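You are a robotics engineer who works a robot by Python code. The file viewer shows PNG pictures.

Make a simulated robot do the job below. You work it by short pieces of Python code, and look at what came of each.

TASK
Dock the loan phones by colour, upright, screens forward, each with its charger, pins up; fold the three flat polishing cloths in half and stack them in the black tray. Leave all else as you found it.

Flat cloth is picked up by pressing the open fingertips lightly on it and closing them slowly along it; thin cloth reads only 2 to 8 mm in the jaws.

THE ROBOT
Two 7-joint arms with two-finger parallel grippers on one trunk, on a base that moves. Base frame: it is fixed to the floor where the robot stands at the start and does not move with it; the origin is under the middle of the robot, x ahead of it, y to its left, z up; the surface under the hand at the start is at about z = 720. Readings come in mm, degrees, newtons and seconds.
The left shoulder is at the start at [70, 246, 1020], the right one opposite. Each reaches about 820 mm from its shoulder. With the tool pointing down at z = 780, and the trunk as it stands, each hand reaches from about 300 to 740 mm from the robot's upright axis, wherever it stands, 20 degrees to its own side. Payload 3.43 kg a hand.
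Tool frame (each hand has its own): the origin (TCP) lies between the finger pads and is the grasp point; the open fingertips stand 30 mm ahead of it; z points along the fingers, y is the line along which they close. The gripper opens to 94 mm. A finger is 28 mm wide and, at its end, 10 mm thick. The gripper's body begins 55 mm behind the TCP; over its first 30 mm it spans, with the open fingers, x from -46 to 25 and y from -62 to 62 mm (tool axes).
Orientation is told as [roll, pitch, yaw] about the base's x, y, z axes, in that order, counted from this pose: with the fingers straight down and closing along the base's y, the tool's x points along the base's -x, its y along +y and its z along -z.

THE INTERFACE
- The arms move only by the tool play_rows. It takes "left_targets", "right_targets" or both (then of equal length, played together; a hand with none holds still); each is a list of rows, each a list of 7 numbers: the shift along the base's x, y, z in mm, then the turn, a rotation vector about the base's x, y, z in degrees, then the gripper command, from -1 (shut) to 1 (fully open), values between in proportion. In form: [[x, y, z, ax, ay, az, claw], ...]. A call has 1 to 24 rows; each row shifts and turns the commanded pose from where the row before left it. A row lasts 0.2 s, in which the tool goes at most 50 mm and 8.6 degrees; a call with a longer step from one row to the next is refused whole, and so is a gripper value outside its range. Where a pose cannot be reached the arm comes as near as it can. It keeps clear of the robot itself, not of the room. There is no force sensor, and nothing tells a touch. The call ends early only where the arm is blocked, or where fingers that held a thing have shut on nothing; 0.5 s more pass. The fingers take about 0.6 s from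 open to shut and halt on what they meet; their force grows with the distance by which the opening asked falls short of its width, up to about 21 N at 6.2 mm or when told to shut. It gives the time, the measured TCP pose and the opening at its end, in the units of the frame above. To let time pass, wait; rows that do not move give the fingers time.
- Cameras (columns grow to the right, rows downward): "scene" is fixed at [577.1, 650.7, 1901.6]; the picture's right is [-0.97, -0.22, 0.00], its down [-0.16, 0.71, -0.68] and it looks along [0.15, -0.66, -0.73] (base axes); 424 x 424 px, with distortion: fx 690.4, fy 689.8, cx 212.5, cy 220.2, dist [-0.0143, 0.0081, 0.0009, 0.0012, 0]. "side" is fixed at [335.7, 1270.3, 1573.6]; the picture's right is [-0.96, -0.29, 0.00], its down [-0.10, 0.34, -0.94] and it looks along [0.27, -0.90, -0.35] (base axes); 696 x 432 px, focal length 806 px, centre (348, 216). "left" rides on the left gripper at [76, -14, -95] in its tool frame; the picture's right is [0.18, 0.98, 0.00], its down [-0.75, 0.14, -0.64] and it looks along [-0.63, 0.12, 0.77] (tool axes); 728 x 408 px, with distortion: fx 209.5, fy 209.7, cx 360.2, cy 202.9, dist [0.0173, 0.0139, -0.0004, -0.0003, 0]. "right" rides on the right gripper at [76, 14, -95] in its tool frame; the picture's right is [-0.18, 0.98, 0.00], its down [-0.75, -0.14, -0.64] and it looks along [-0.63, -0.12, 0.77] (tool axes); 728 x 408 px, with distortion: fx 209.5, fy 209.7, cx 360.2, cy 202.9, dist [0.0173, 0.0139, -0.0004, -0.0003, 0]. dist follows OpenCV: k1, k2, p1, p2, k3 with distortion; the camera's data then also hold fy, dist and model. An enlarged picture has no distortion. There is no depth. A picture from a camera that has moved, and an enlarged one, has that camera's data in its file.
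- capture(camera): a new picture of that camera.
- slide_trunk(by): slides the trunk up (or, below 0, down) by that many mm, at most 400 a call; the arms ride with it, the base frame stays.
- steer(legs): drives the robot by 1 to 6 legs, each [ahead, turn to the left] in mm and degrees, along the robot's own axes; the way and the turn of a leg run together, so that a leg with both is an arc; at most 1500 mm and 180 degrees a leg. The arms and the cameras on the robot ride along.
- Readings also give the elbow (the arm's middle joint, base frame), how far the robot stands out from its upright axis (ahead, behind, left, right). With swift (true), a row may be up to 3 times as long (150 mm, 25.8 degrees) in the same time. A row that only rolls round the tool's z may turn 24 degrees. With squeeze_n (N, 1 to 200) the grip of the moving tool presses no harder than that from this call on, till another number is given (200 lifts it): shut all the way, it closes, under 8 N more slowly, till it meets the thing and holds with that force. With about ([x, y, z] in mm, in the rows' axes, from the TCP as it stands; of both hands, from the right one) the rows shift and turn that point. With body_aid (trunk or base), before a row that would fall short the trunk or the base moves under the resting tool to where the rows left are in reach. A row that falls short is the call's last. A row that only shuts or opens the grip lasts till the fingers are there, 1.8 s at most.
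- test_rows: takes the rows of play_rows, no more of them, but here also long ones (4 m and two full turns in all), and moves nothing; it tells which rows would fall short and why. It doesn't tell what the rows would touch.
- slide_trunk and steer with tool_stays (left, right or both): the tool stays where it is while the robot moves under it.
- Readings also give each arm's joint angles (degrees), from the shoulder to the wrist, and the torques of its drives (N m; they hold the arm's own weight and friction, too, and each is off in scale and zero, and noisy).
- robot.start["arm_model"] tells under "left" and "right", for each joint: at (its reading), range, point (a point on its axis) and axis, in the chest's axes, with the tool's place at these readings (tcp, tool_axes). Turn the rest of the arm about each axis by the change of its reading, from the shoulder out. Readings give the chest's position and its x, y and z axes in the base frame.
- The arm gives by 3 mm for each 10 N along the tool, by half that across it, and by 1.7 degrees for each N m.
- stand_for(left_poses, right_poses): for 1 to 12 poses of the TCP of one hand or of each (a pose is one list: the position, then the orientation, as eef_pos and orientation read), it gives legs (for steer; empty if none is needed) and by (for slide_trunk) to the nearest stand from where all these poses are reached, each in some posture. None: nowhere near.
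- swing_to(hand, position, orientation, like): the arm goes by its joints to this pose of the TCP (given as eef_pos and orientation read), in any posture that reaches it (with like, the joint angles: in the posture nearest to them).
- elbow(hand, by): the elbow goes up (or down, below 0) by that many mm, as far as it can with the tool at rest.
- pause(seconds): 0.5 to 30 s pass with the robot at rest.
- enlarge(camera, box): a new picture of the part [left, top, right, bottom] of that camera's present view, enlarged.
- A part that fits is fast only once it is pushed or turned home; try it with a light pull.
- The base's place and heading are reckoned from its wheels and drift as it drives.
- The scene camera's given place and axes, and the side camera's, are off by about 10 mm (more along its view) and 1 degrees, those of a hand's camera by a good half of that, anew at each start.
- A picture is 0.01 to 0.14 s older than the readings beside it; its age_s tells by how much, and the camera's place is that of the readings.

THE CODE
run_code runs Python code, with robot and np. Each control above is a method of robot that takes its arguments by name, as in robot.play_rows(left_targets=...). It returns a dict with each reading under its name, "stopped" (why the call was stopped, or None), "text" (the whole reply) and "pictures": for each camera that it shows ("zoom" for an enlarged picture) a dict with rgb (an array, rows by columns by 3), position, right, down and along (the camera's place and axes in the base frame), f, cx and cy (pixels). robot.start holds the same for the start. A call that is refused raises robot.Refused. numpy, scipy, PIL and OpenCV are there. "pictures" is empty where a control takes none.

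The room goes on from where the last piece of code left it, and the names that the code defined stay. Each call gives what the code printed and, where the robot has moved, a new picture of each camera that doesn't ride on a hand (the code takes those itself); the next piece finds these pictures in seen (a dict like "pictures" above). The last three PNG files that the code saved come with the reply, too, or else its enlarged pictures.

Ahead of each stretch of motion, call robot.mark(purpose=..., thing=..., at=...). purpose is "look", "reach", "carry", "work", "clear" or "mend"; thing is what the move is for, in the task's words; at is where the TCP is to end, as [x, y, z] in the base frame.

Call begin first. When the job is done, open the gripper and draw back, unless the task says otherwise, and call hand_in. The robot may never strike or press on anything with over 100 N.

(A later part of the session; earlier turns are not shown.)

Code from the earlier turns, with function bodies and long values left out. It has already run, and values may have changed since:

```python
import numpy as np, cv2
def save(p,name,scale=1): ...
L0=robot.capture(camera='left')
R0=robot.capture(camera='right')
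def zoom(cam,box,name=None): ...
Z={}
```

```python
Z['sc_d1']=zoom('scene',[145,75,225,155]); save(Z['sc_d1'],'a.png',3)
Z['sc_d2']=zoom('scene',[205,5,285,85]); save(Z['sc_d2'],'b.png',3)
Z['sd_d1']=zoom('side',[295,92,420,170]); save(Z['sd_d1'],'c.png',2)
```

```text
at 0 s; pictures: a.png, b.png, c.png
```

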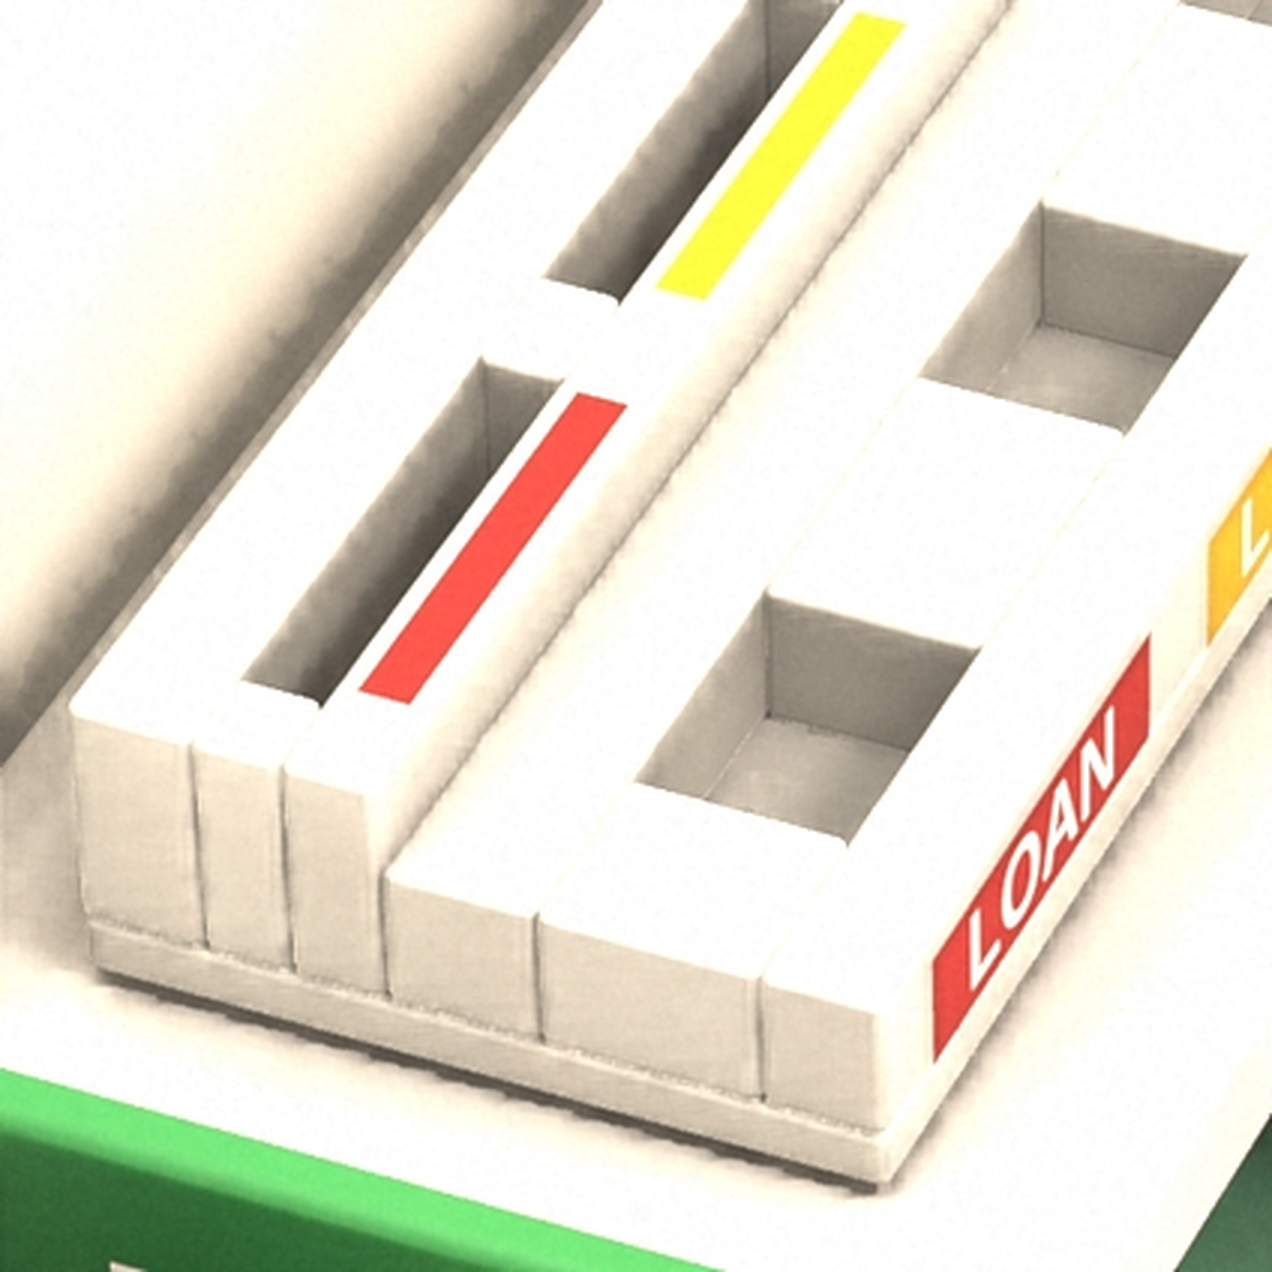

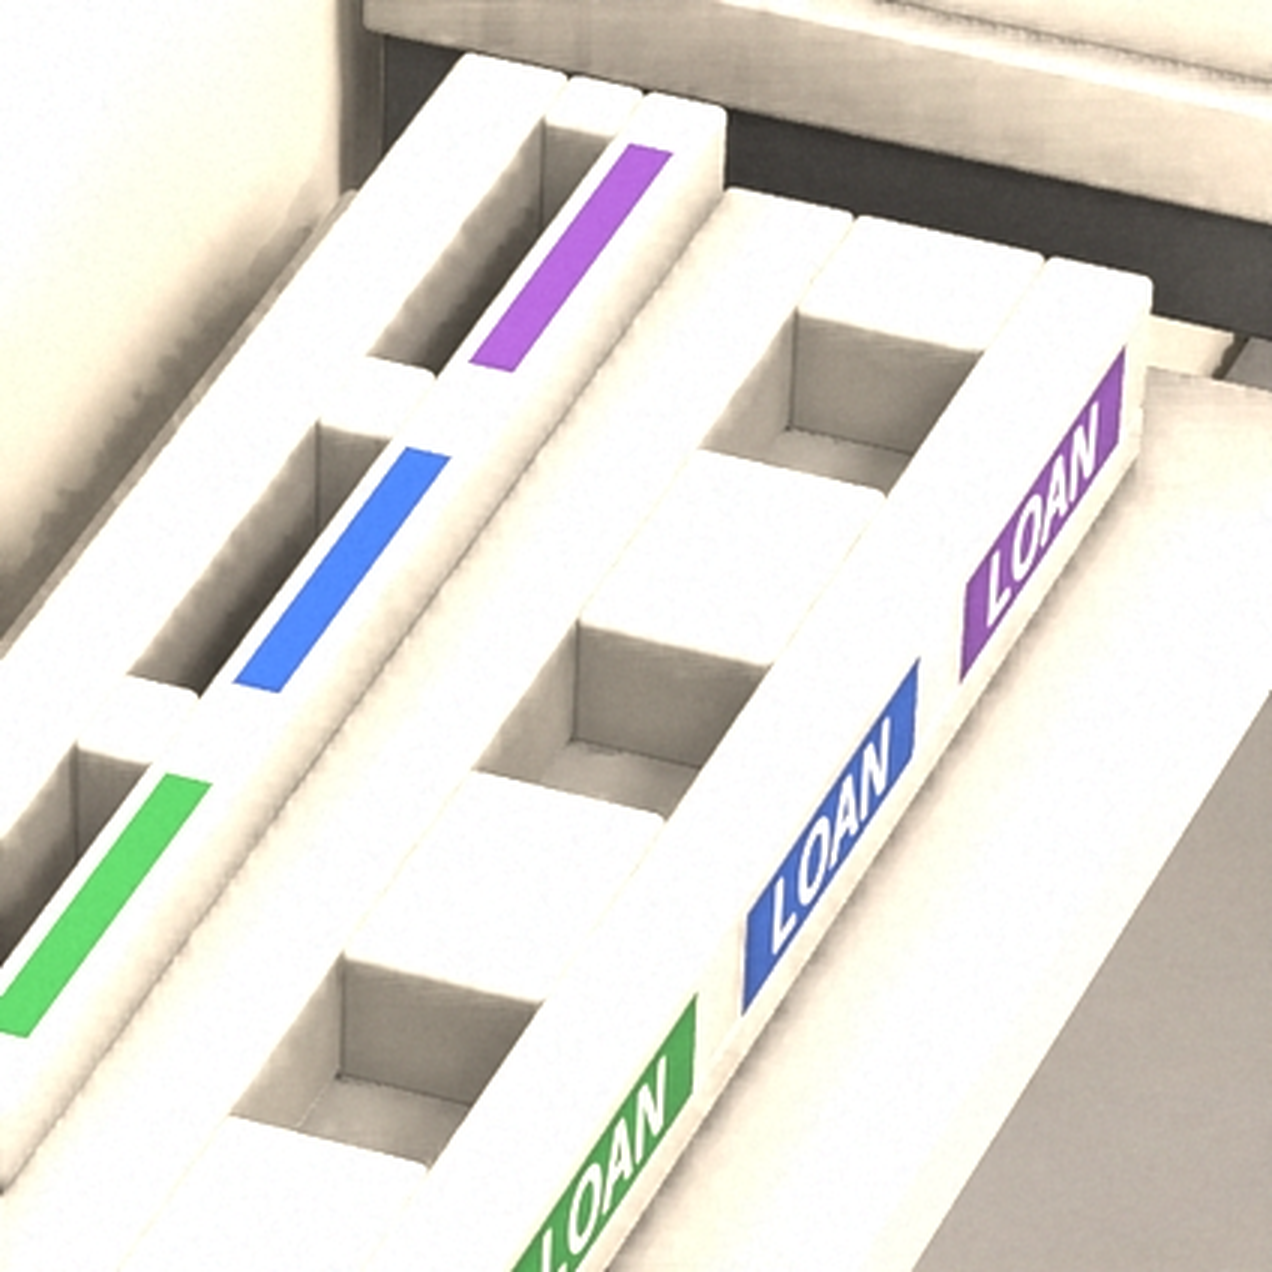

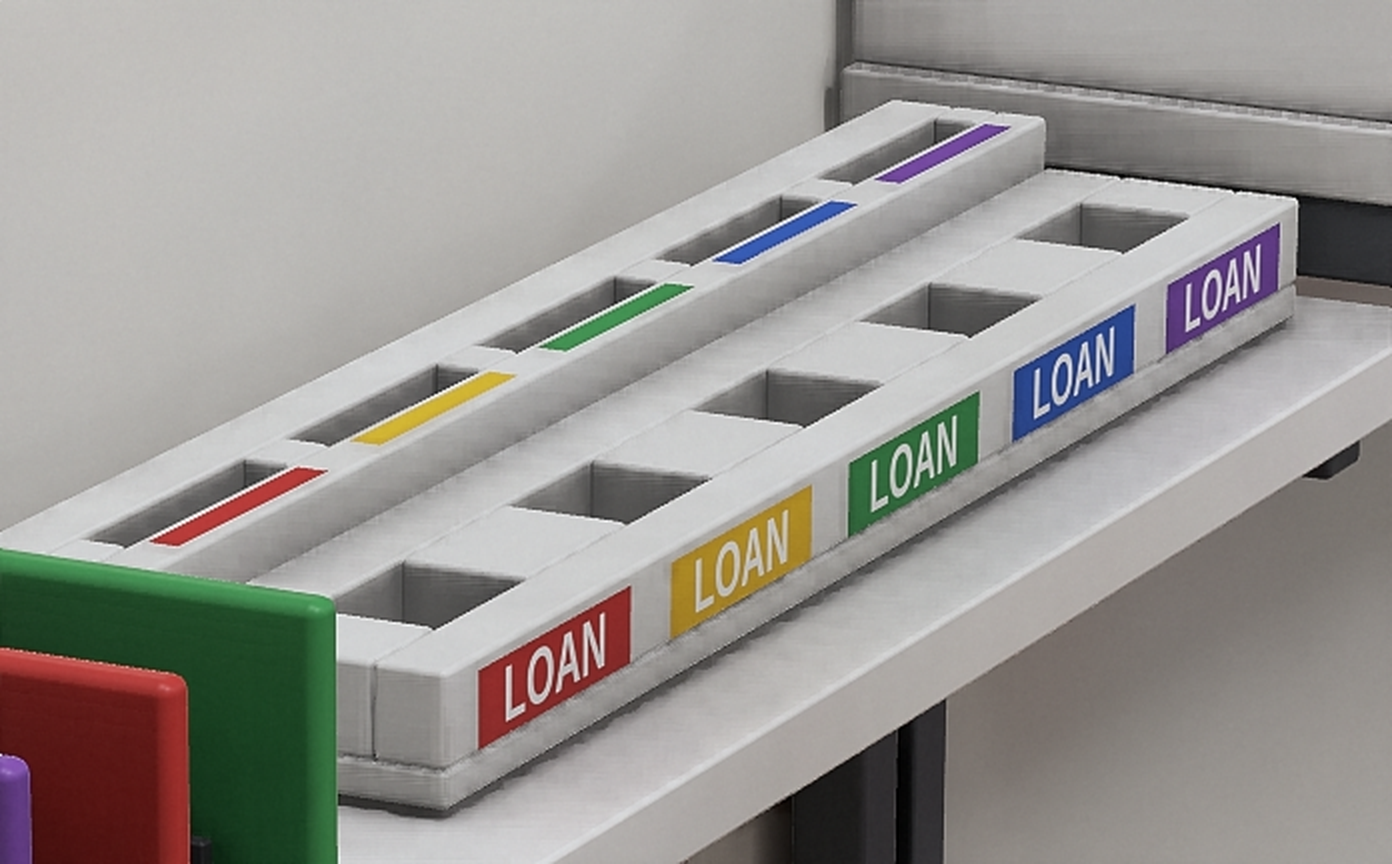

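```python
from scipy.spatial.transform import Rotation as Rot
from scipy.optimize import least_squares
np.set_printoptions(precision=1,suppress=True,linewidth=150)
def camof(key):
    return {'sc':'scene','sd':'side','l':'left','r':'right'}[key.split('_')[0]]
CORR={c:np.zeros(6) for c in ['scene','side','left','right']}
def campose(key,corr=None):
    p=Z[key]; c=(corr or CORR)[camof(key)]
    R=np.array([p['right'],p['down'],p['along']]).T
    U,_,Vt=np.linalg.svd(R); R=U@Vt
    return p['position']+R@c[:3], R@Rot.from_rotvec(np.radians(c[3:])).as_matrix()
def norm_uv(key,u,v):
    p=Z[key]; x=(u-p['cx'])/p['f']; y=(v-p['cy'])/p.get('fy',p['f'])
    if 'dist' in p:
        q=cv2.undistortPoints(np.array([[[x,y]]],float),np.eye(3),np.array(p['dist'],float))[0,0]; x,y=q
    return x,y
def ray(key,u,v,s=1):
    o,R=campose(key); x,y=norm_uv(key,u/s,v/s); d=R@np.array([x,y,1.]); return o,d/np.linalg.norm(d)
def onz(key,u,v,z,s=1):
    o,d=ray(key,u,v,s); return o+d*(z-o[2])/d[2]
def onplane(key,u,v,p0,n,s=1):
    o,d=ray(key,u,v,s); return o+d*np.dot(np.array(p0)-o,n)/np.dot(d,n)
def proj(key,P,s=1):
    p=Z[key]; o,R=campose(key); q=(np.atleast_2d(P)-o)@R
    if 'dist' in p:
        xy=cv2.projectPoints(q.astype(float),np.zeros(3),np.zeros(3),np.eye(3),np.array(p['dist'],float))[0][:,0]
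    else: xy=q[:,:2]/q[:,2:]
    return s*np.c_[xy[:,0]*p['f']+p['cx'],xy[:,1]*p.get('fy',p['f'])+p['cy']]
def tri(rays):
    A=np.zeros((3,3));b=np.zeros(3)
    for o,d in rays:
        M=np.eye(3)-np.outer(d,d);A+=M;b+=M@o
    P=np.linalg.solve(A,b); return P,[float(np.linalg.norm(np.cross(P-o,d))) for o,d in rays]
OBS=[]
def add(key,s,d):
    for n,(u,v) in d.items(): OBS.append((n,key,u/s,v/s))
def quad(pre,**k): return {pre+'_'+a:b for a,b in k.items()}
add('sc_d1',3,{**quad('st_r',LB=(359,690),LF=(409,703),RB=(578,393),RF=(627,405)),**quad('st_y',LB=(657,288),LF=(706,299),RB=(857,12),RF=(906,23)),
 **quad('pk_r',LF=(849,845),RB=(768,594),RF=(982,648)),**quad('pk_y',LB=(917,377),LF=(1126,434),RB=(1043,204),RF=(1249,254)),
 **quad('lb_r',LT=(933,962),LB=(934,1063),RT=(1152,633),RB=(1149,737))})
add('sc_d2',3,{**quad('st_p',LB=(469,362),LF=(515,372),RB=(629,144),RF=(673,153)),**quad('st_b',LB=(233,683),LF=(279,692),RB=(406,447),RF=(450,457)),
 **quad('st_g',RB=(166,773),RF=(211,784),LF=(26,1037)),**quad('pk_p',LB=(699,448),LF=(887,497),RB=(798,309),RF=(984,351)),
 **quad('pk_b',LB=(471,769),LF=(666,820),RB=(580,620),RF=(773,665)),**quad('pk_g',LB=(229,1114),LF=(429,1169),RB=(344,955),RF=(545,1002)),
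 **quad('lb_p',RT=(1125,346),RB=(1119,444),LT=(966,587),LB=(960,684)),**quad('lb_b',RT=(919,658),RB=(914,757),LT=(747,917),LB=(743,1015)),**quad('lb_g',RT=(697,994),RB=(694,1092))})
add('sd_d1',2,{**quad('st_r',LB=(149,542),LF=(177,546),RB=(303,468),RF=(329,471)),**quad('st_y',LB=(352,441),LF=(379,444),RB=(491,372),RF=(517,375)),
 **quad('st_g',LB=(538,347),LF=(565,350),RB=(668,283),RF=(694,286)),**quad('st_b',LB=(714,261),LF=(738,264),RB=(833,201),RF=(857,204)),**quad('st_p',LB=(874,180),LF=(898,183),RB=(986,125),RF=(1010,127)),
 **quad('lb_r',LT=(478,669),LB=(479,749),RT=(630,586),RB=(630,663)),**quad('lb_y',LT=(670,564),LB=(671,639),RT=(812,486),RB=(811,560)),**quad('lb_g',LT=(849,465),LB=(849,538),RT=(980,392),RB=(979,463)),
 **quad('lb_b',LT=(1014,372),LB=(1013,442),RT=(1135,305),RB=(1133,373)),**quad('lb_p',LT=(1168,286),LB=(1166,354),RT=(1280,223),RB=(1278,290)),
 **quad('pk_r',RB=(405,562),RF=(526,578),LF=(434,629)),**quad('pk_y',LB=(510,506),LF=(627,523),RB=(593,461),RF=(711,477)),**quad('pk_g',LB=(692,411),LF=(804,426),RB=(768,369),RF=(882,383)),
 **quad('pk_b',LB=(859,322),LF=(969,337),RB=(931,283),RF=(1040,296)),**quad('pk_p',LB=(1016,239),LF=(1122,253),RB=(1082,203),RF=(1189,215))})
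add('l_dock',2,{**quad('lb_g',RB=(212,305),RT=(146,346),LB=(509,363),LT=(452,405)),**quad('lb_y',RB=(588,379),RT=(535,420),LB=(863,431),LT=(820,474)),**quad('lb_r',RB=(936,447),RT=(893,488)),**quad('lb_b',LB=(125,287),LT=(54,330)),
 **quad('pk_g',RF=(234,405),RB=(288,464),LF=(412,437),LB=(456,494)),**quad('pk_y',RF=(611,474),RB=(650,530),LF=(774,505),LB=(806,558)),**quad('st_g',RF=(229,540),RB=(241,555),LF=(499,586),LB=(508,599)),**quad('st_y',RF=(593,602),RB=(601,616),LF=(841,644),LB=(848,657))})
add('sd_ch',2,dict(pin_b1=(483,404),pin_b2=(500,364),pin_p1=(663,181),pin_p2=(685,145),pin_r1=(851,372),pin_r2=(936,398),pin_g1=(959,199),pin_g2=(1059,210)))
add('sc_ch',2,dict(pin_b1=(204,535),pin_b2=(212,470),pin_p1=(333,173),pin_p2=(346,115),pin_r1=(526,467),pin_r2=(606,505),pin_g1=(599,188),pin_g2=(691,201)))
add('l_tab',2,dict(pin_b1=(453,645),pin_b2=(429,644),pin_p1=(292,618),pin_p2=(265,615),pin_r1=(366,573),pin_r2=(367,552),pin_g1=(235,553),pin_g2=(220,530)))
add('r_tab',2,dict(cl_p_NR=(94,112),cl_p_NL=(475,116),cl_p_FL=(489,464),cl_p_FR=(193,460),cl_o_NR=(521,108),cl_o_NL=(904,113),cl_o_FR=(525,458),cl_w_NR=(954,105),cl_w_NL=(1338,109),cl_w_FL=(1157,462),tb_NR=(58,101),tb_NL=(1368,89),pin_b1=(397,606),pin_b2=(376,611),pin_r1=(336,557),pin_r2=(338,538)))
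add('sd_tab',2,dict(cl_p_NR=(1309,227),cl_p_NL=(1195,373),cl_p_FL=(822,290),cl_p_FR=(968,156),cl_o_NR=(1184,396),cl_o_NL=(1035,587),cl_o_FL=(624,477),cl_o_FR=(807,310),cl_w_NR=(1022,616),cl_w_FR=(604,504),cl_w_FL=(364,721),tb_NR=(1328,218)))
add('sc_tab',3,dict(cl_p_NR=(1163,206),cl_p_NL=(1044,510),cl_p_FL=(587,365),cl_p_FR=(743,84),cl_o_NR=(1037,555),cl_o_NL=(888,941),cl_o_FL=(383,755),cl_o_FR=(574,407),cl_w_NR=(876,997),cl_w_FR=(365,809),cl_w_FL=(119,1253),tb_NR=(1184,187)))
add('l_tab',2,dict(cl_p_NL=(542,186),cl_p_FL=(599,532),cl_p_FR=(220,415),cl_o_NR=(594,200),cl_o_NL=(990,355),cl_o_FR=(640,540),cl_w_NR=(1033,367),cl_w_NL=(1349,491),cl_w_FL=(1248,726),tb_NL=(1370,484)))
PT={}
def bundle(extra=None,verbose=True):
    from collections import Counter
    cnt=Counter(o[0] for o in OBS); names=[n for n in cnt if cnt[n]>=2]
    obs=[o for o in OBS if cnt[o[0]]>=2]
    X0=np.array([tri([ray(k,u,v) for n,k,u,v in obs if n==m])[0] for m in names])
    cams=list(CORR); idx=np.array([names.index(o[0]) for o in obs]); keys=sorted(set(o[1] for o in obs))
    nuv=np.array([norm_uv(k,u,v) for n,k,u,v in obs]); ki=np.array([keys.index(o[1]) for o in obs]); fs=np.array([Z[o[1]]['f'] for o in obs])
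    # picture poses: hand pictures get a small own error
    hk=sorted(set((camof(k),tuple(np.round(Z[k]['position'],1))) for k in keys if camof(k) in('left','right')))
    sig={'scene':[6,6,10,.6,.6,.6],'side':[6,6,10,.6,.6,.6],'left':[3,3,4,.35,.35,.35],'right':[3,3,4,.35,.35,.35]}
    def res(x):
        corr={c:x[6*i:6*i+6] for i,c in enumerate(cams)}; H=x[24:24+6*len(hk)].reshape(-1,6); X=x[24+6*len(hk):].reshape(-1,3)
        os=[];Rs=[]
        for k in keys:
            cc=dict(corr); c=camof(k)
            if c in('left','right'): cc[c]=corr[c]+H[hk.index((c,tuple(np.round(Z[k]['position'],1))))]
            o,R=campose(k,cc); os.append(o);Rs.append(R)
        os=np.array(os)[ki];Rs=np.array(Rs)[ki]
        q=np.einsum('ni,nij->nj',X[idx]-os,Rs); e=(q[:,:2]/q[:,2:]-nuv)
        sg=np.sqrt((0.7/fs)**2+(0.25/q[:,2])**2)
        r=[(e/sg[:,None]).ravel()]+[corr[c]/np.array(sig[c]) for c in cams]+[(H/np.array([.5,.5,.5,.07,.07,.07])).ravel()]
        P=dict(zip(names,X))
        if extra: r.append(np.array(extra(P)))
        return np.concatenate(r)
    x0=np.r_[np.concatenate([CORR[c] for c in cams]),np.zeros(6*len(hk)),X0.ravel()]
    s=least_squares(res,x0,loss='soft_l1',f_scale=2.0)
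    for i,c in enumerate(cams): CORR[c]=s.x[6*i:6*i+6].copy()
    PT.update(dict(zip(names,s.x[24+6*len(hk):].reshape(-1,3))))
    r=res(s.x)[:2*len(obs)].reshape(-1,2)
    if verbose:
        print('rms',np.sqrt((r**2).mean()).round(2))
        for c in cams: print(c,np.round(CORR[c],2).tolist())
        for o,e in zip(obs,r):
            if np.linalg.norm(e)>3: print('bad',o[0],o[1],e)
def extra(P):
    r=[]
    for pre,sg in(('cl_',0.6),('st_',0.3),('pk_',0.4),('pin_',0.4)):
        zs=np.array([v[2] for n,v in P.items() if n.startswith(pre)]); r+=list((zs-zs.mean())/sg)
    return r
bundle(extra)
for n in sorted(PT): print(n,PT[n])
```

```text
rms 0.38
scene [-4.43, -2.84, 9.0, 0.12, 0.04, 0.24]
side [6.61, 4.87, -4.4, -0.52, 0.17, -0.18]
left [-0.12, 0.04, 3.99, -0.23, -0.05, 0.02]
right [0.13, 0.85, -5.52, -0.03, -0.37, -0.28]
cl_o_FL [ 788.4 -199.5  715.5]
cl_o_FR [ 740.7 -445.5  715.3]
cl_o_NL [ 539.7 -148.1  715.4]
cl_o_NR [ 491.8 -394.9  715.6]
cl_p_FL [ 739.3 -477.   715.4]
cl_p_FR [ 691.2 -725.2  715.5]
cl_p_NL [ 490.2 -425.7  715.8]
cl_p_NR [ 442.7 -671.7  715.5]
cl_w_FL [838.1  78.5 716.1]
cl_w_FR [ 789.8 -166.6  715.5]
cl_w_NL [589.  128.2 715.5]
cl_w_NR [ 541.3 -117.   715.5]
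lb_b_LB [ 773.9 -562.1 1058.5]
lb_b_LT [ 773.8 -561.5 1074.4]
lb_b_RB [ 762.2 -626.6 1058.7]
lb_b_RT [ 762.2 -626.5 1074.3]
lb_g_LB [ 788.7 -479.1 1058.2]
lb_g_LT [ 788.8 -478.8 1074. ]
lb_g_RB [ 776.9 -543.6 1058.6]
lb_g_RT [ 776.9 -543.  1074.3]
lb_p_LB [ 759.1 -645.7 1058.5]
lb_p_LT [ 758.9 -644.6 1074.5]
lb_p_RB [ 747.5 -710.1 1058.6]
lb_p_RT [ 747.5 -709.3 1074.6]
lb_r_LB [ 818.3 -312.2 1058.3]
lb_r_LT [ 817.9 -310.7 1074.9]
lb_r_RB [ 806.8 -377.4 1058.2]
lb_r_RT [ 806.5 -376.9 1074.2]
lb_y_LB [ 803.6 -395.8 1058.1]
lb_y_LT [ 803.5 -394.7 1074.1]
lb_y_RB [ 792.2 -461.3 1058.1]
lb_y_RT [ 791.8 -460.3 1074.1]
pin_b1 [ 826.5 -576.   782.8]
pin_b2 [ 828.9 -595.5  782.7]
pin_g1 [ 768.5 -699.8  782.6]
pin_g2 [ 749.3 -699.4  782.7]
pin_p1 [ 823.6 -692.1  782.7]
pin_p2 [ 824.5 -711.5  782.7]
pin_r1 [ 767.5 -610.3  782.7]
pin_r2 [ 749.9 -602.1  782.8]
pk_b_LB [ 814.9 -583.1 1077.1]
pk_b_LF [ 787.7 -576.8 1077.3]
pk_b_RB [ 807.9 -621.1 1077.2]
pk_b_RF [ 780.9 -615.7 1077.4]
pk_g_LB [ 829.4 -499.7 1077. ]
pk_g_LF [ 802.5 -493.9 1077.2]
pk_g_RB [ 822.7 -537.4 1077.2]
pk_g_RF [ 795.5 -532.2 1077.4]
pk_p_LB [ 799.9 -666.6 1077.2]
pk_p_LF [ 772.9 -659.8 1077.3]
pk_p_RB [ 793.3 -704.6 1077.2]
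pk_p_RF [ 766.3 -699.2 1077.4]
pk_r_LF [ 831.8 -326.5 1077.3]
pk_r_RB [ 852.  -370.4 1077.2]
pk_r_RF [ 824.9 -365.7 1077.3]
pk_y_LB [ 844.2 -415.9 1077.2]
pk_y_LF [ 817.1 -410.7 1077.2]
pk_y_RB [ 837.3 -453.8 1077.3]
pk_y_RF [ 810.2 -449.1 1077.3]
st_b_LB [ 846.1 -576.7 1090. ]
st_b_LF [ 840.  -575.7 1090. ]
st_b_RB [ 835.4 -637.7 1090.1]
st_b_RF [ 829.3 -636.4 1090.1]
st_g_LB [ 861.2 -493.3 1090.1]
st_g_LF [ 854.8 -492.  1090.1]
st_g_RB [ 850.2 -554.2 1090.2]
st_g_RF [ 843.9 -553.1 1090.1]
st_p_LB [ 831.6 -660.3 1090. ]
st_p_LF [ 825.2 -659.1 1090.1]
st_p_RB [ 820.8 -720.9 1090. ]
st_p_RF [ 814.5 -719.8 1090.1]
st_r_LB [ 890.5 -326.4 1090. ]
st_r_LF [ 884.2 -325.4 1090. ]
st_r_RB [ 879.3 -387.4 1090. ]
st_r_RF [ 873.1 -386.3 1090. ]
st_y_LB [ 875.6 -409.5 1090.1]
st_y_LF [ 869.3 -408.6 1090.1]
st_y_RB [ 865.  -470.9 1090.1]
st_y_RF [ 858.6 -469.6 1090.1]
tb_NL [581.1 144.3 713.1]
tb_NR [ 432.2 -692.1  714.4]
at 0 s; pictures: none, as the robot has not moved
```

```python
Z['sc_rack2']=zoom('scene',[45,130,205,290]); save(Z['sc_rack2'],'a.png',3)
Z['sd_left']=zoom('side',[130,150,370,300]); save(Z['sd_left'],'b.png',2)
Z['sd_right']=zoom('side',[340,30,530,150]); save(Z['sd_right'],'c.png',2)
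```

```text
at 0 s; pictures: a.png, b.png, c.png
```

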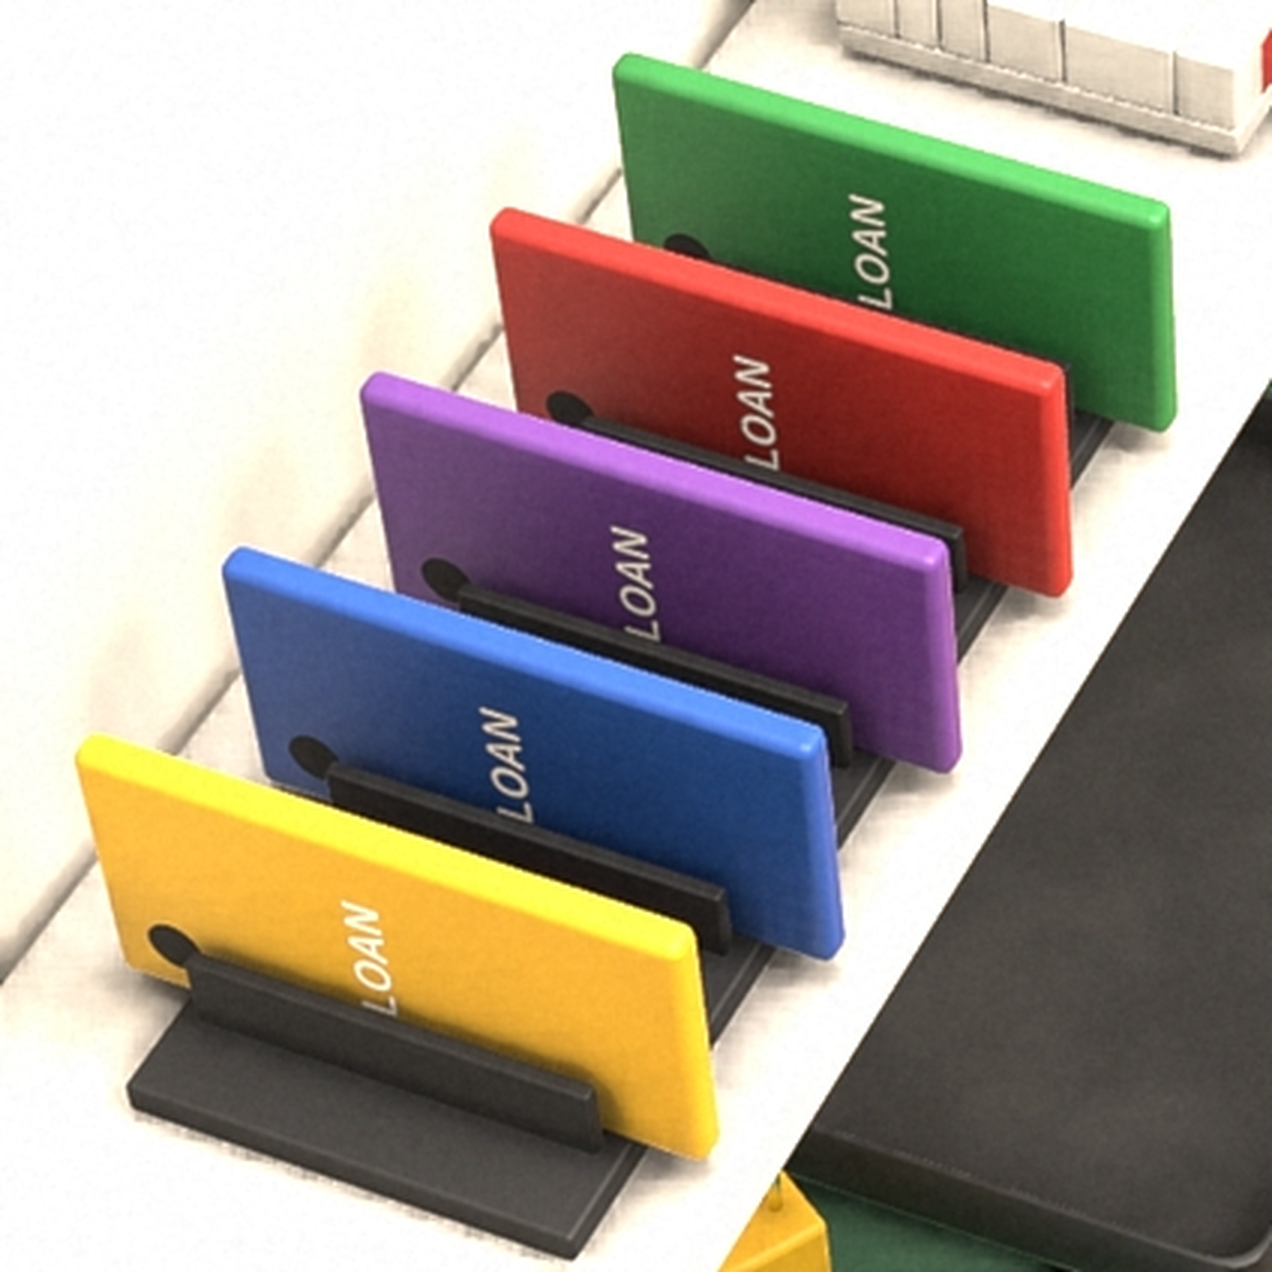

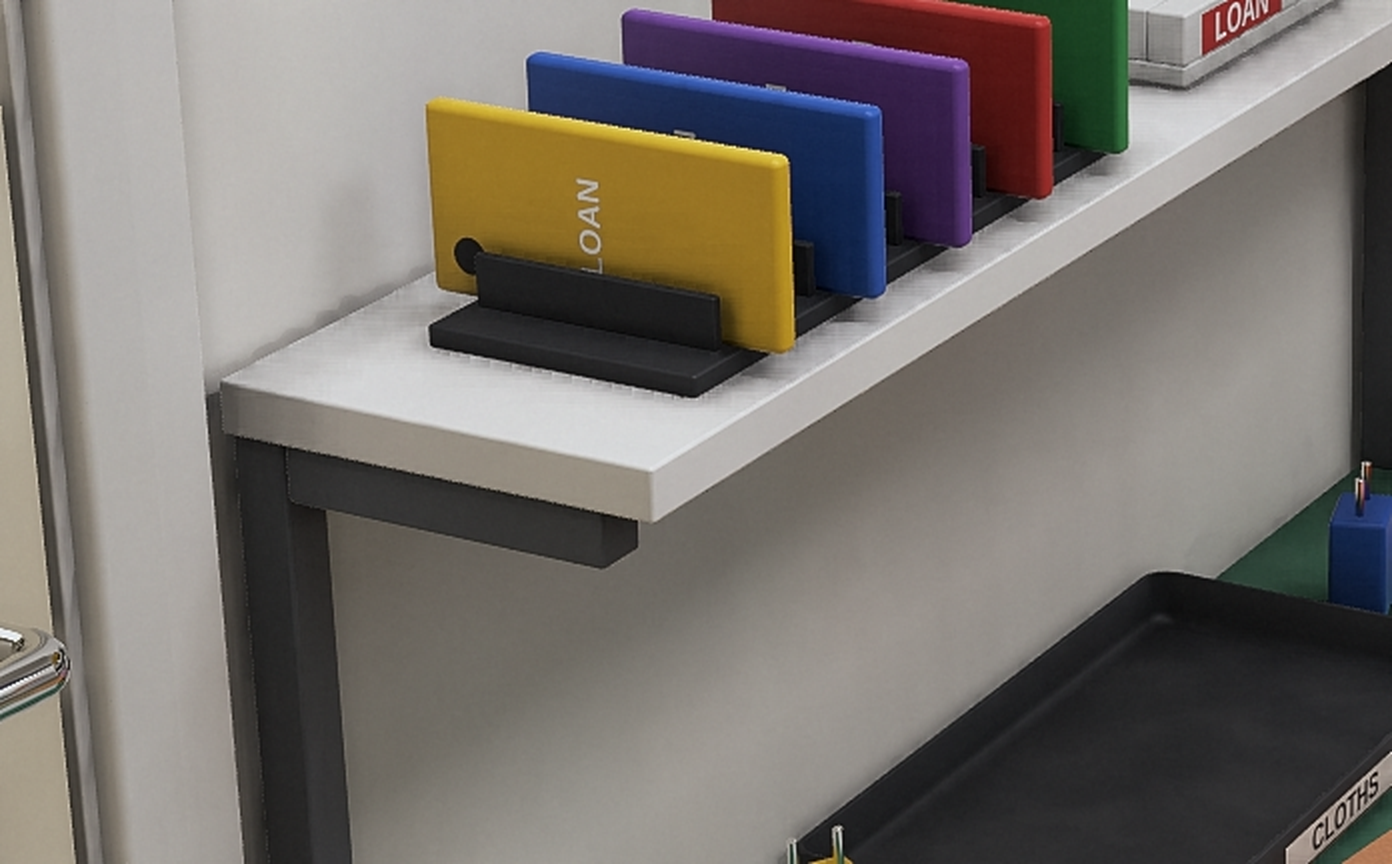

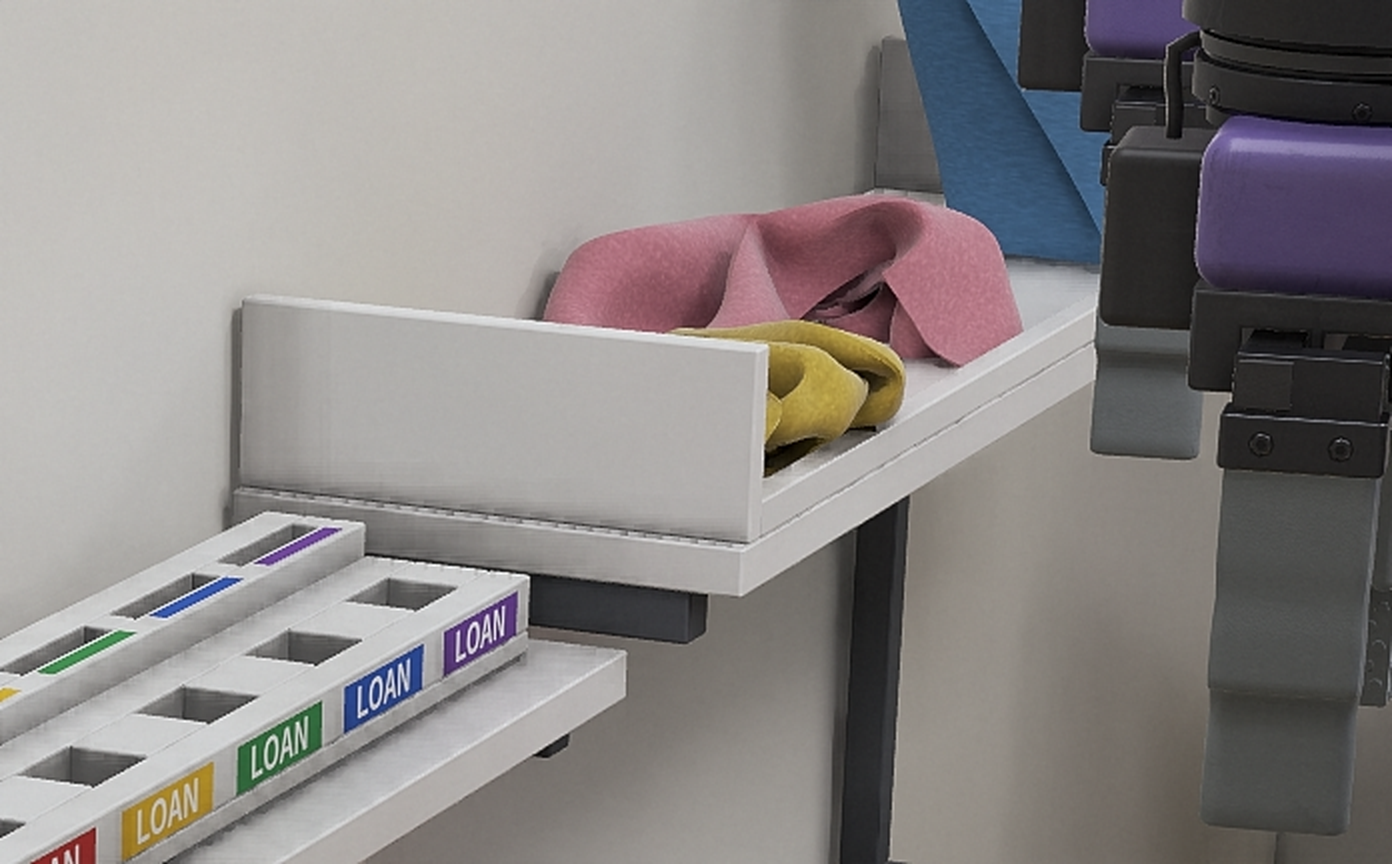

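```python
A=np.radians(-10.1)
TU=np.array([np.cos(A),np.sin(A),0]); TV=np.array([-np.sin(A),np.cos(A),0]); TZ=np.array([0,0,1.])
RT=np.array([TU,TV,TZ]).T
def toT(P): return np.asarray(P)@RT
def toB(P): return np.asarray(P)@RT.T
def T2(*a):
    P,e=tri([ray(k,u,v,s) for k,u,v,s in a]); return toT(P),np.round(e,1)
for n in ['st_r_LB','st_r_RB','st_p_LB','st_p_RB','lb_r_LT','lb_p_RT','pk_y_LB','pk_y_LF','pk_y_RB','pk_y_RF','tb_NL','tb_NR']+[k for k in sorted(PT) if k[:3] in('cl_','pin')]: print(n,toT(PT[n]))
for n,a,b in [('y',(683,931),(688,459)),('b',(811,731),(831,383)),('p',(936,550),(962,313)),('r',(1051,377),(1087,250)),('g',(1157,212),(1203,189)),('lens',(173,945),(226,600)),('baseFL',(574,1240),(566,781)),('baseBL',(128,1087),(167,707)),('wallF',(590,1099),(597,663)),('wallB',(183,962),(235,598))]:
    print(n,T2(('sc_rack2',*a,3),('sd_rack',*b,2)))
print('shelf BL',T2(('sc_rack',3,347,1),('sd_left',221,380,2)))
zs=1050
print('shelf FL',toT(onz('sd_left',653,470,zs,2)),'FR',toT(onz('sd_right',627,652,zs,2)),'edge',toT(onz('sc_rack2',1272,400,zs,3)),toT(onz('sc_rack2',716,1272,zs,3)))
print('back edge',toT(onz('sc_rack2',0,985,zs,3)),toT(onz('sc_rack2',755,0,zs,3)))
for n,k,p in [('rLB','sc_d1',(241,680)),('rLF','sc_d1',(320,707)),('rRB','sc_d1',(484,357)),('rRF','sc_d1',(562,379)),('pLB','sc_d2',(365,356)),('pLF','sc_d2',(435,376)),('pRB','sc_d2',(544,120)),('pRF','sc_d2',(615,136)),('dockBL','sc_d1',(70,708)),('dockBR','sc_d2',(468,53)),('dockFR','sc_d2',(727,106))]:
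    print(n,toT(onz(k,*p,1090,3)))
Z['r_rack']=zoom('right',[500,210,640,310]); save(Z['r_rack'],'a.png',2)
Z['sd_rob']=zoom('side',[420,0,696,432]); save(Z['sd_rob'],'b.png',2)
```

```text
st_r_LB [ 933.9 -165.2 1090. ]
st_r_RB [ 933.6 -227.2 1090. ]
st_p_LB [ 934.5 -504.3 1090. ]
st_p_RB [ 934.5 -565.8 1090. ]
lb_r_LT [ 859.7 -162.4 1074.9]
lb_p_RT [ 860.3 -567.3 1074.6]
pk_y_LB [ 904.  -261.5 1077.2]
pk_y_LF [ 876.5 -261.  1077.2]
pk_y_RB [ 903.9 -300.  1077.3]
pk_y_RF [ 876.4 -300.  1077.3]
tb_NL [546.8 243.9 713.1]
tb_NR [ 546.9 -605.6  714.4]
cl_o_FL [811.1 -58.1 715.5]
cl_o_FR [ 807.3 -308.7  715.3]
cl_o_NL [557.4 -51.2 715.4]
cl_o_NR [ 553.5 -302.5  715.6]
cl_p_FL [ 811.5 -339.9  715.4]
cl_p_FR [ 807.7 -592.8  715.5]
cl_p_NL [ 557.3 -333.1  715.8]
cl_p_NR [ 553.7 -583.7  715.5]
cl_w_FL [811.3 224.2 716.1]
cl_w_FR [806.8 -25.5 715.5]
cl_w_NL [557.4 229.5 715.5]
cl_w_NR [553.5 -20.3 715.5]
pin_b1 [ 914.7 -422.2  782.8]
pin_b2 [ 920.5 -440.9  782.7]
pin_g1 [ 879.3 -554.1  782.6]
pin_g2 [ 860.3 -557.1  782.7]
pin_p1 [ 932.2 -536.9  782.7]
pin_p2 [ 936.5 -555.9  782.7]
pin_r1 [ 862.6 -466.2  782.7]
pin_r2 [ 843.8 -461.3  782.8]
y (array([ 838.4,  162.6, 1116.6]), array([0.9, 0.9]))
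b (array([ 838.3,  107.3, 1117.1]), array([0.2, 0.2]))
p (array([ 837. ,   54. , 1118.1]), array([0.3, 0.3]))
r (array([ 836.9,   -1.3, 1117.7]), array([0., 0.]))
g (array([ 837.5,  -56.8, 1117.4]), array([0.2, 0.2]))
lens (array([ 952.4,  170.3, 1069.6]), array([0.2, 0.2]))
baseFL (array([ 850.6,  195.2, 1054.7]), array([0.3, 0.3]))
baseBL (array([ 950.8,  195. , 1053.7]), array([0.3, 0.3]))
wallF (array([ 855.2,  175.5, 1073.3]), array([0., 0.]))
wallB (array([ 946.4,  175.4, 1072.7]), array([0.1, 0.1]))
shelf BL (array([ 992.8,  246.8, 1046.2]), array([0.6, 0.6]))
shelf FL [ 826.9  255.4 1050. ] FR [ 828.4 -595.  1050. ] edge [ 820.7  -77.6 1050. ] [ 823.5  188.3 1050. ]
back edge [ 990.7  179.5 1050. ] [ 991.1 -157.9 1050. ]
rLB [ 947.5 -161.7 1090. ]
rLF [ 936.8 -160.7 1090. ]
rRB [ 947.5 -229.2 1090. ]
rRF [ 936.9 -228.8 1090. ]
pLB [ 948.2 -500.3 1090. ]
pLF [ 937.4 -499.3 1090. ]
pRB [ 948.  -567.3 1090. ]
pRF [ 937.2 -567.1 1090. ]
dockBL [ 963.7 -149.3 1090. ]
dockBR [ 964.6 -580.  1090. ]
dockFR [ 925.5 -580.7 1090. ]
at 0 s; pictures: a.png, b.png
```

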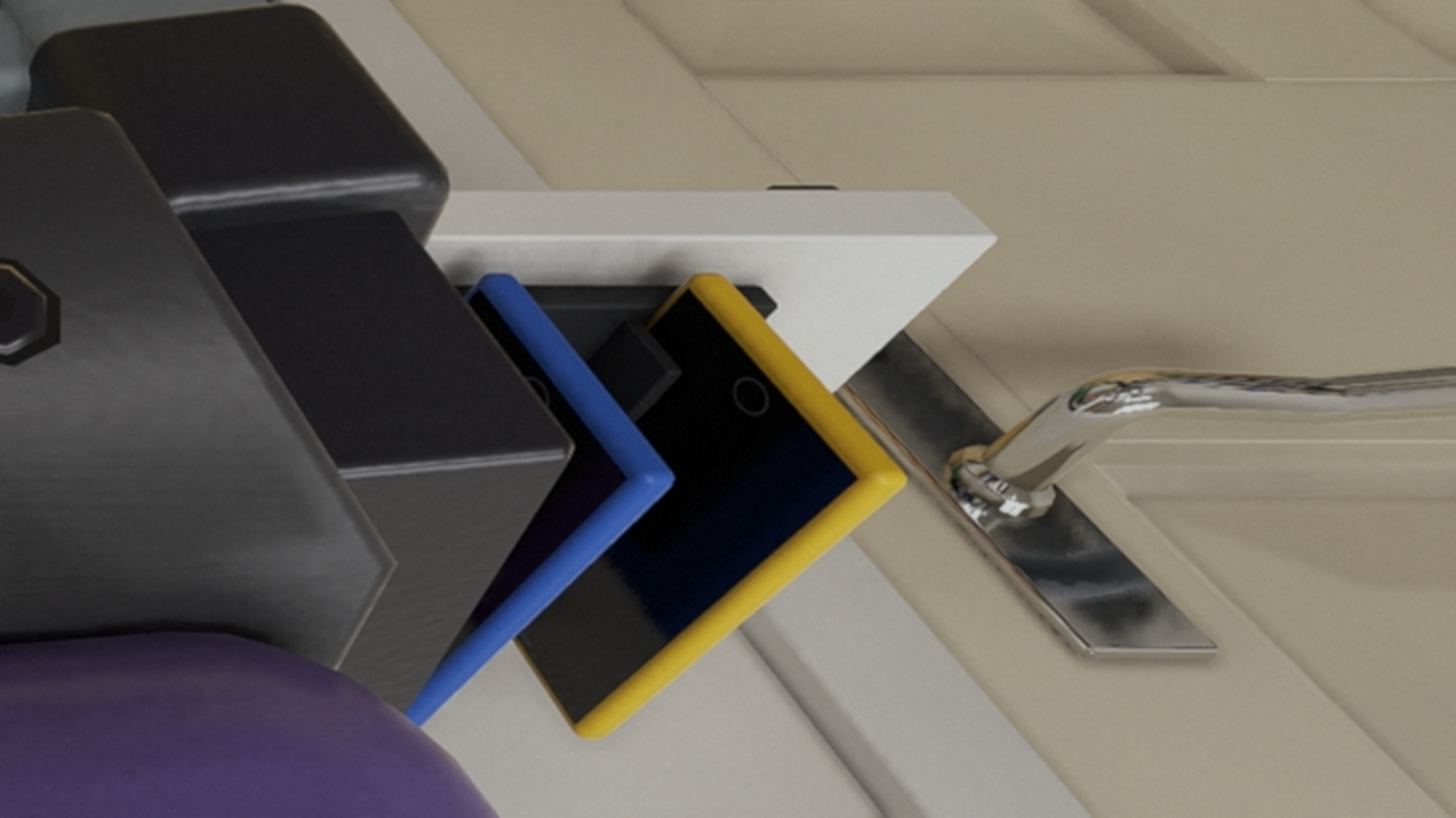

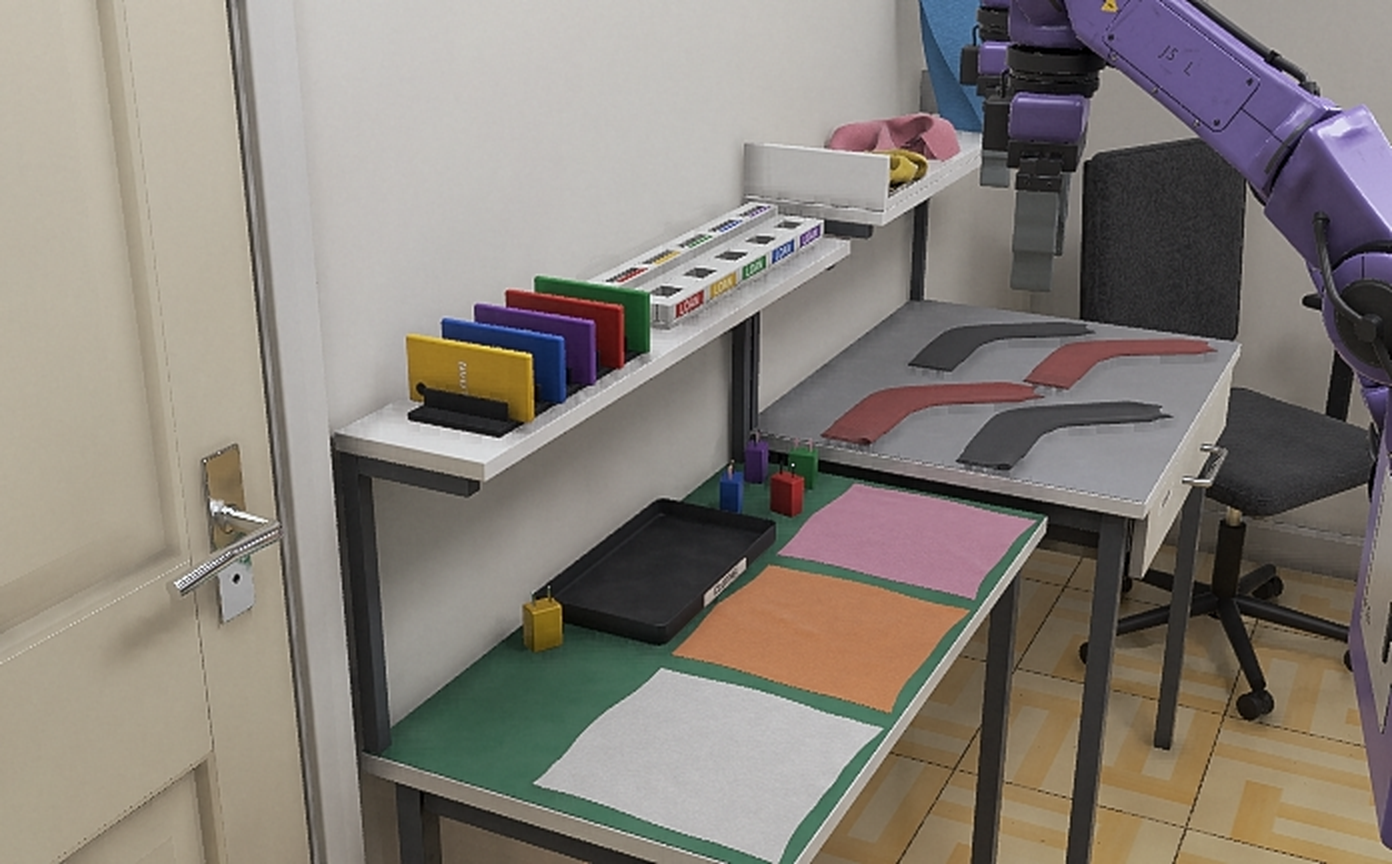

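```python
Z['l_0']=L0['pictures']['left']; Z['r_0']=R0['pictures']['right']
def Rtool(rpy): return Rot.from_euler('xyz',rpy,degrees=True).as_matrix()@np.diag([-1,1,-1.])
pl=np.array(robot.start['left_eef_pos']); Rl=Rtool(robot.start['left_orientation'])
for uv in [(258,623),(392,465),(1062,537),(1168,692),(232,572),(290,652),(1135,703),(115,815),(1240,815)]:
    P=onplane('l_0',*uv,pl+Rl@[25,0,0],Rl[:,0],2); print(uv,(P-pl)@Rl)
Z['sd_hand']=zoom('side',[450,0,620,150]); save(Z['sd_hand'],'a.png',2)
Z['sd_door']=zoom('side',[80,160,280,432]); save(Z['sd_door'],'b.png',2)
Z['r_door']=zoom('right',[470,120,728,340]); save(Z['r_door'],'c.png',2)
print(proj('sd_hand',[Z['l_0']['position'],Z['r_0']['position'],pl,pl+[0,0,190]],2))
```

```text
(258, 623) [ 25.  -47.7 -72.4]
(392, 465) [ 25.  -47.6 -53.3]
(1062, 537) [ 25.   50.3 -51.9]
(1168, 692) [ 25.   49.  -72.2]
(232, 572) [ 25.  -53.2 -67.9]
(290, 652) [ 25.  -43.6 -74.6]
(1135, 703) [ 25.   43.5 -73.7]
(115, 815) [ 25.  -46.  -83.9]
(1240, 815) [ 25.   46.5 -81.8]
[[ 944.8  304.8]
 [ 743.3  153.4]
 [ 600.2  660.4]
 [ 662.8 -102.2]]
at 0 s; pictures: a.png, b.png, c.png
```

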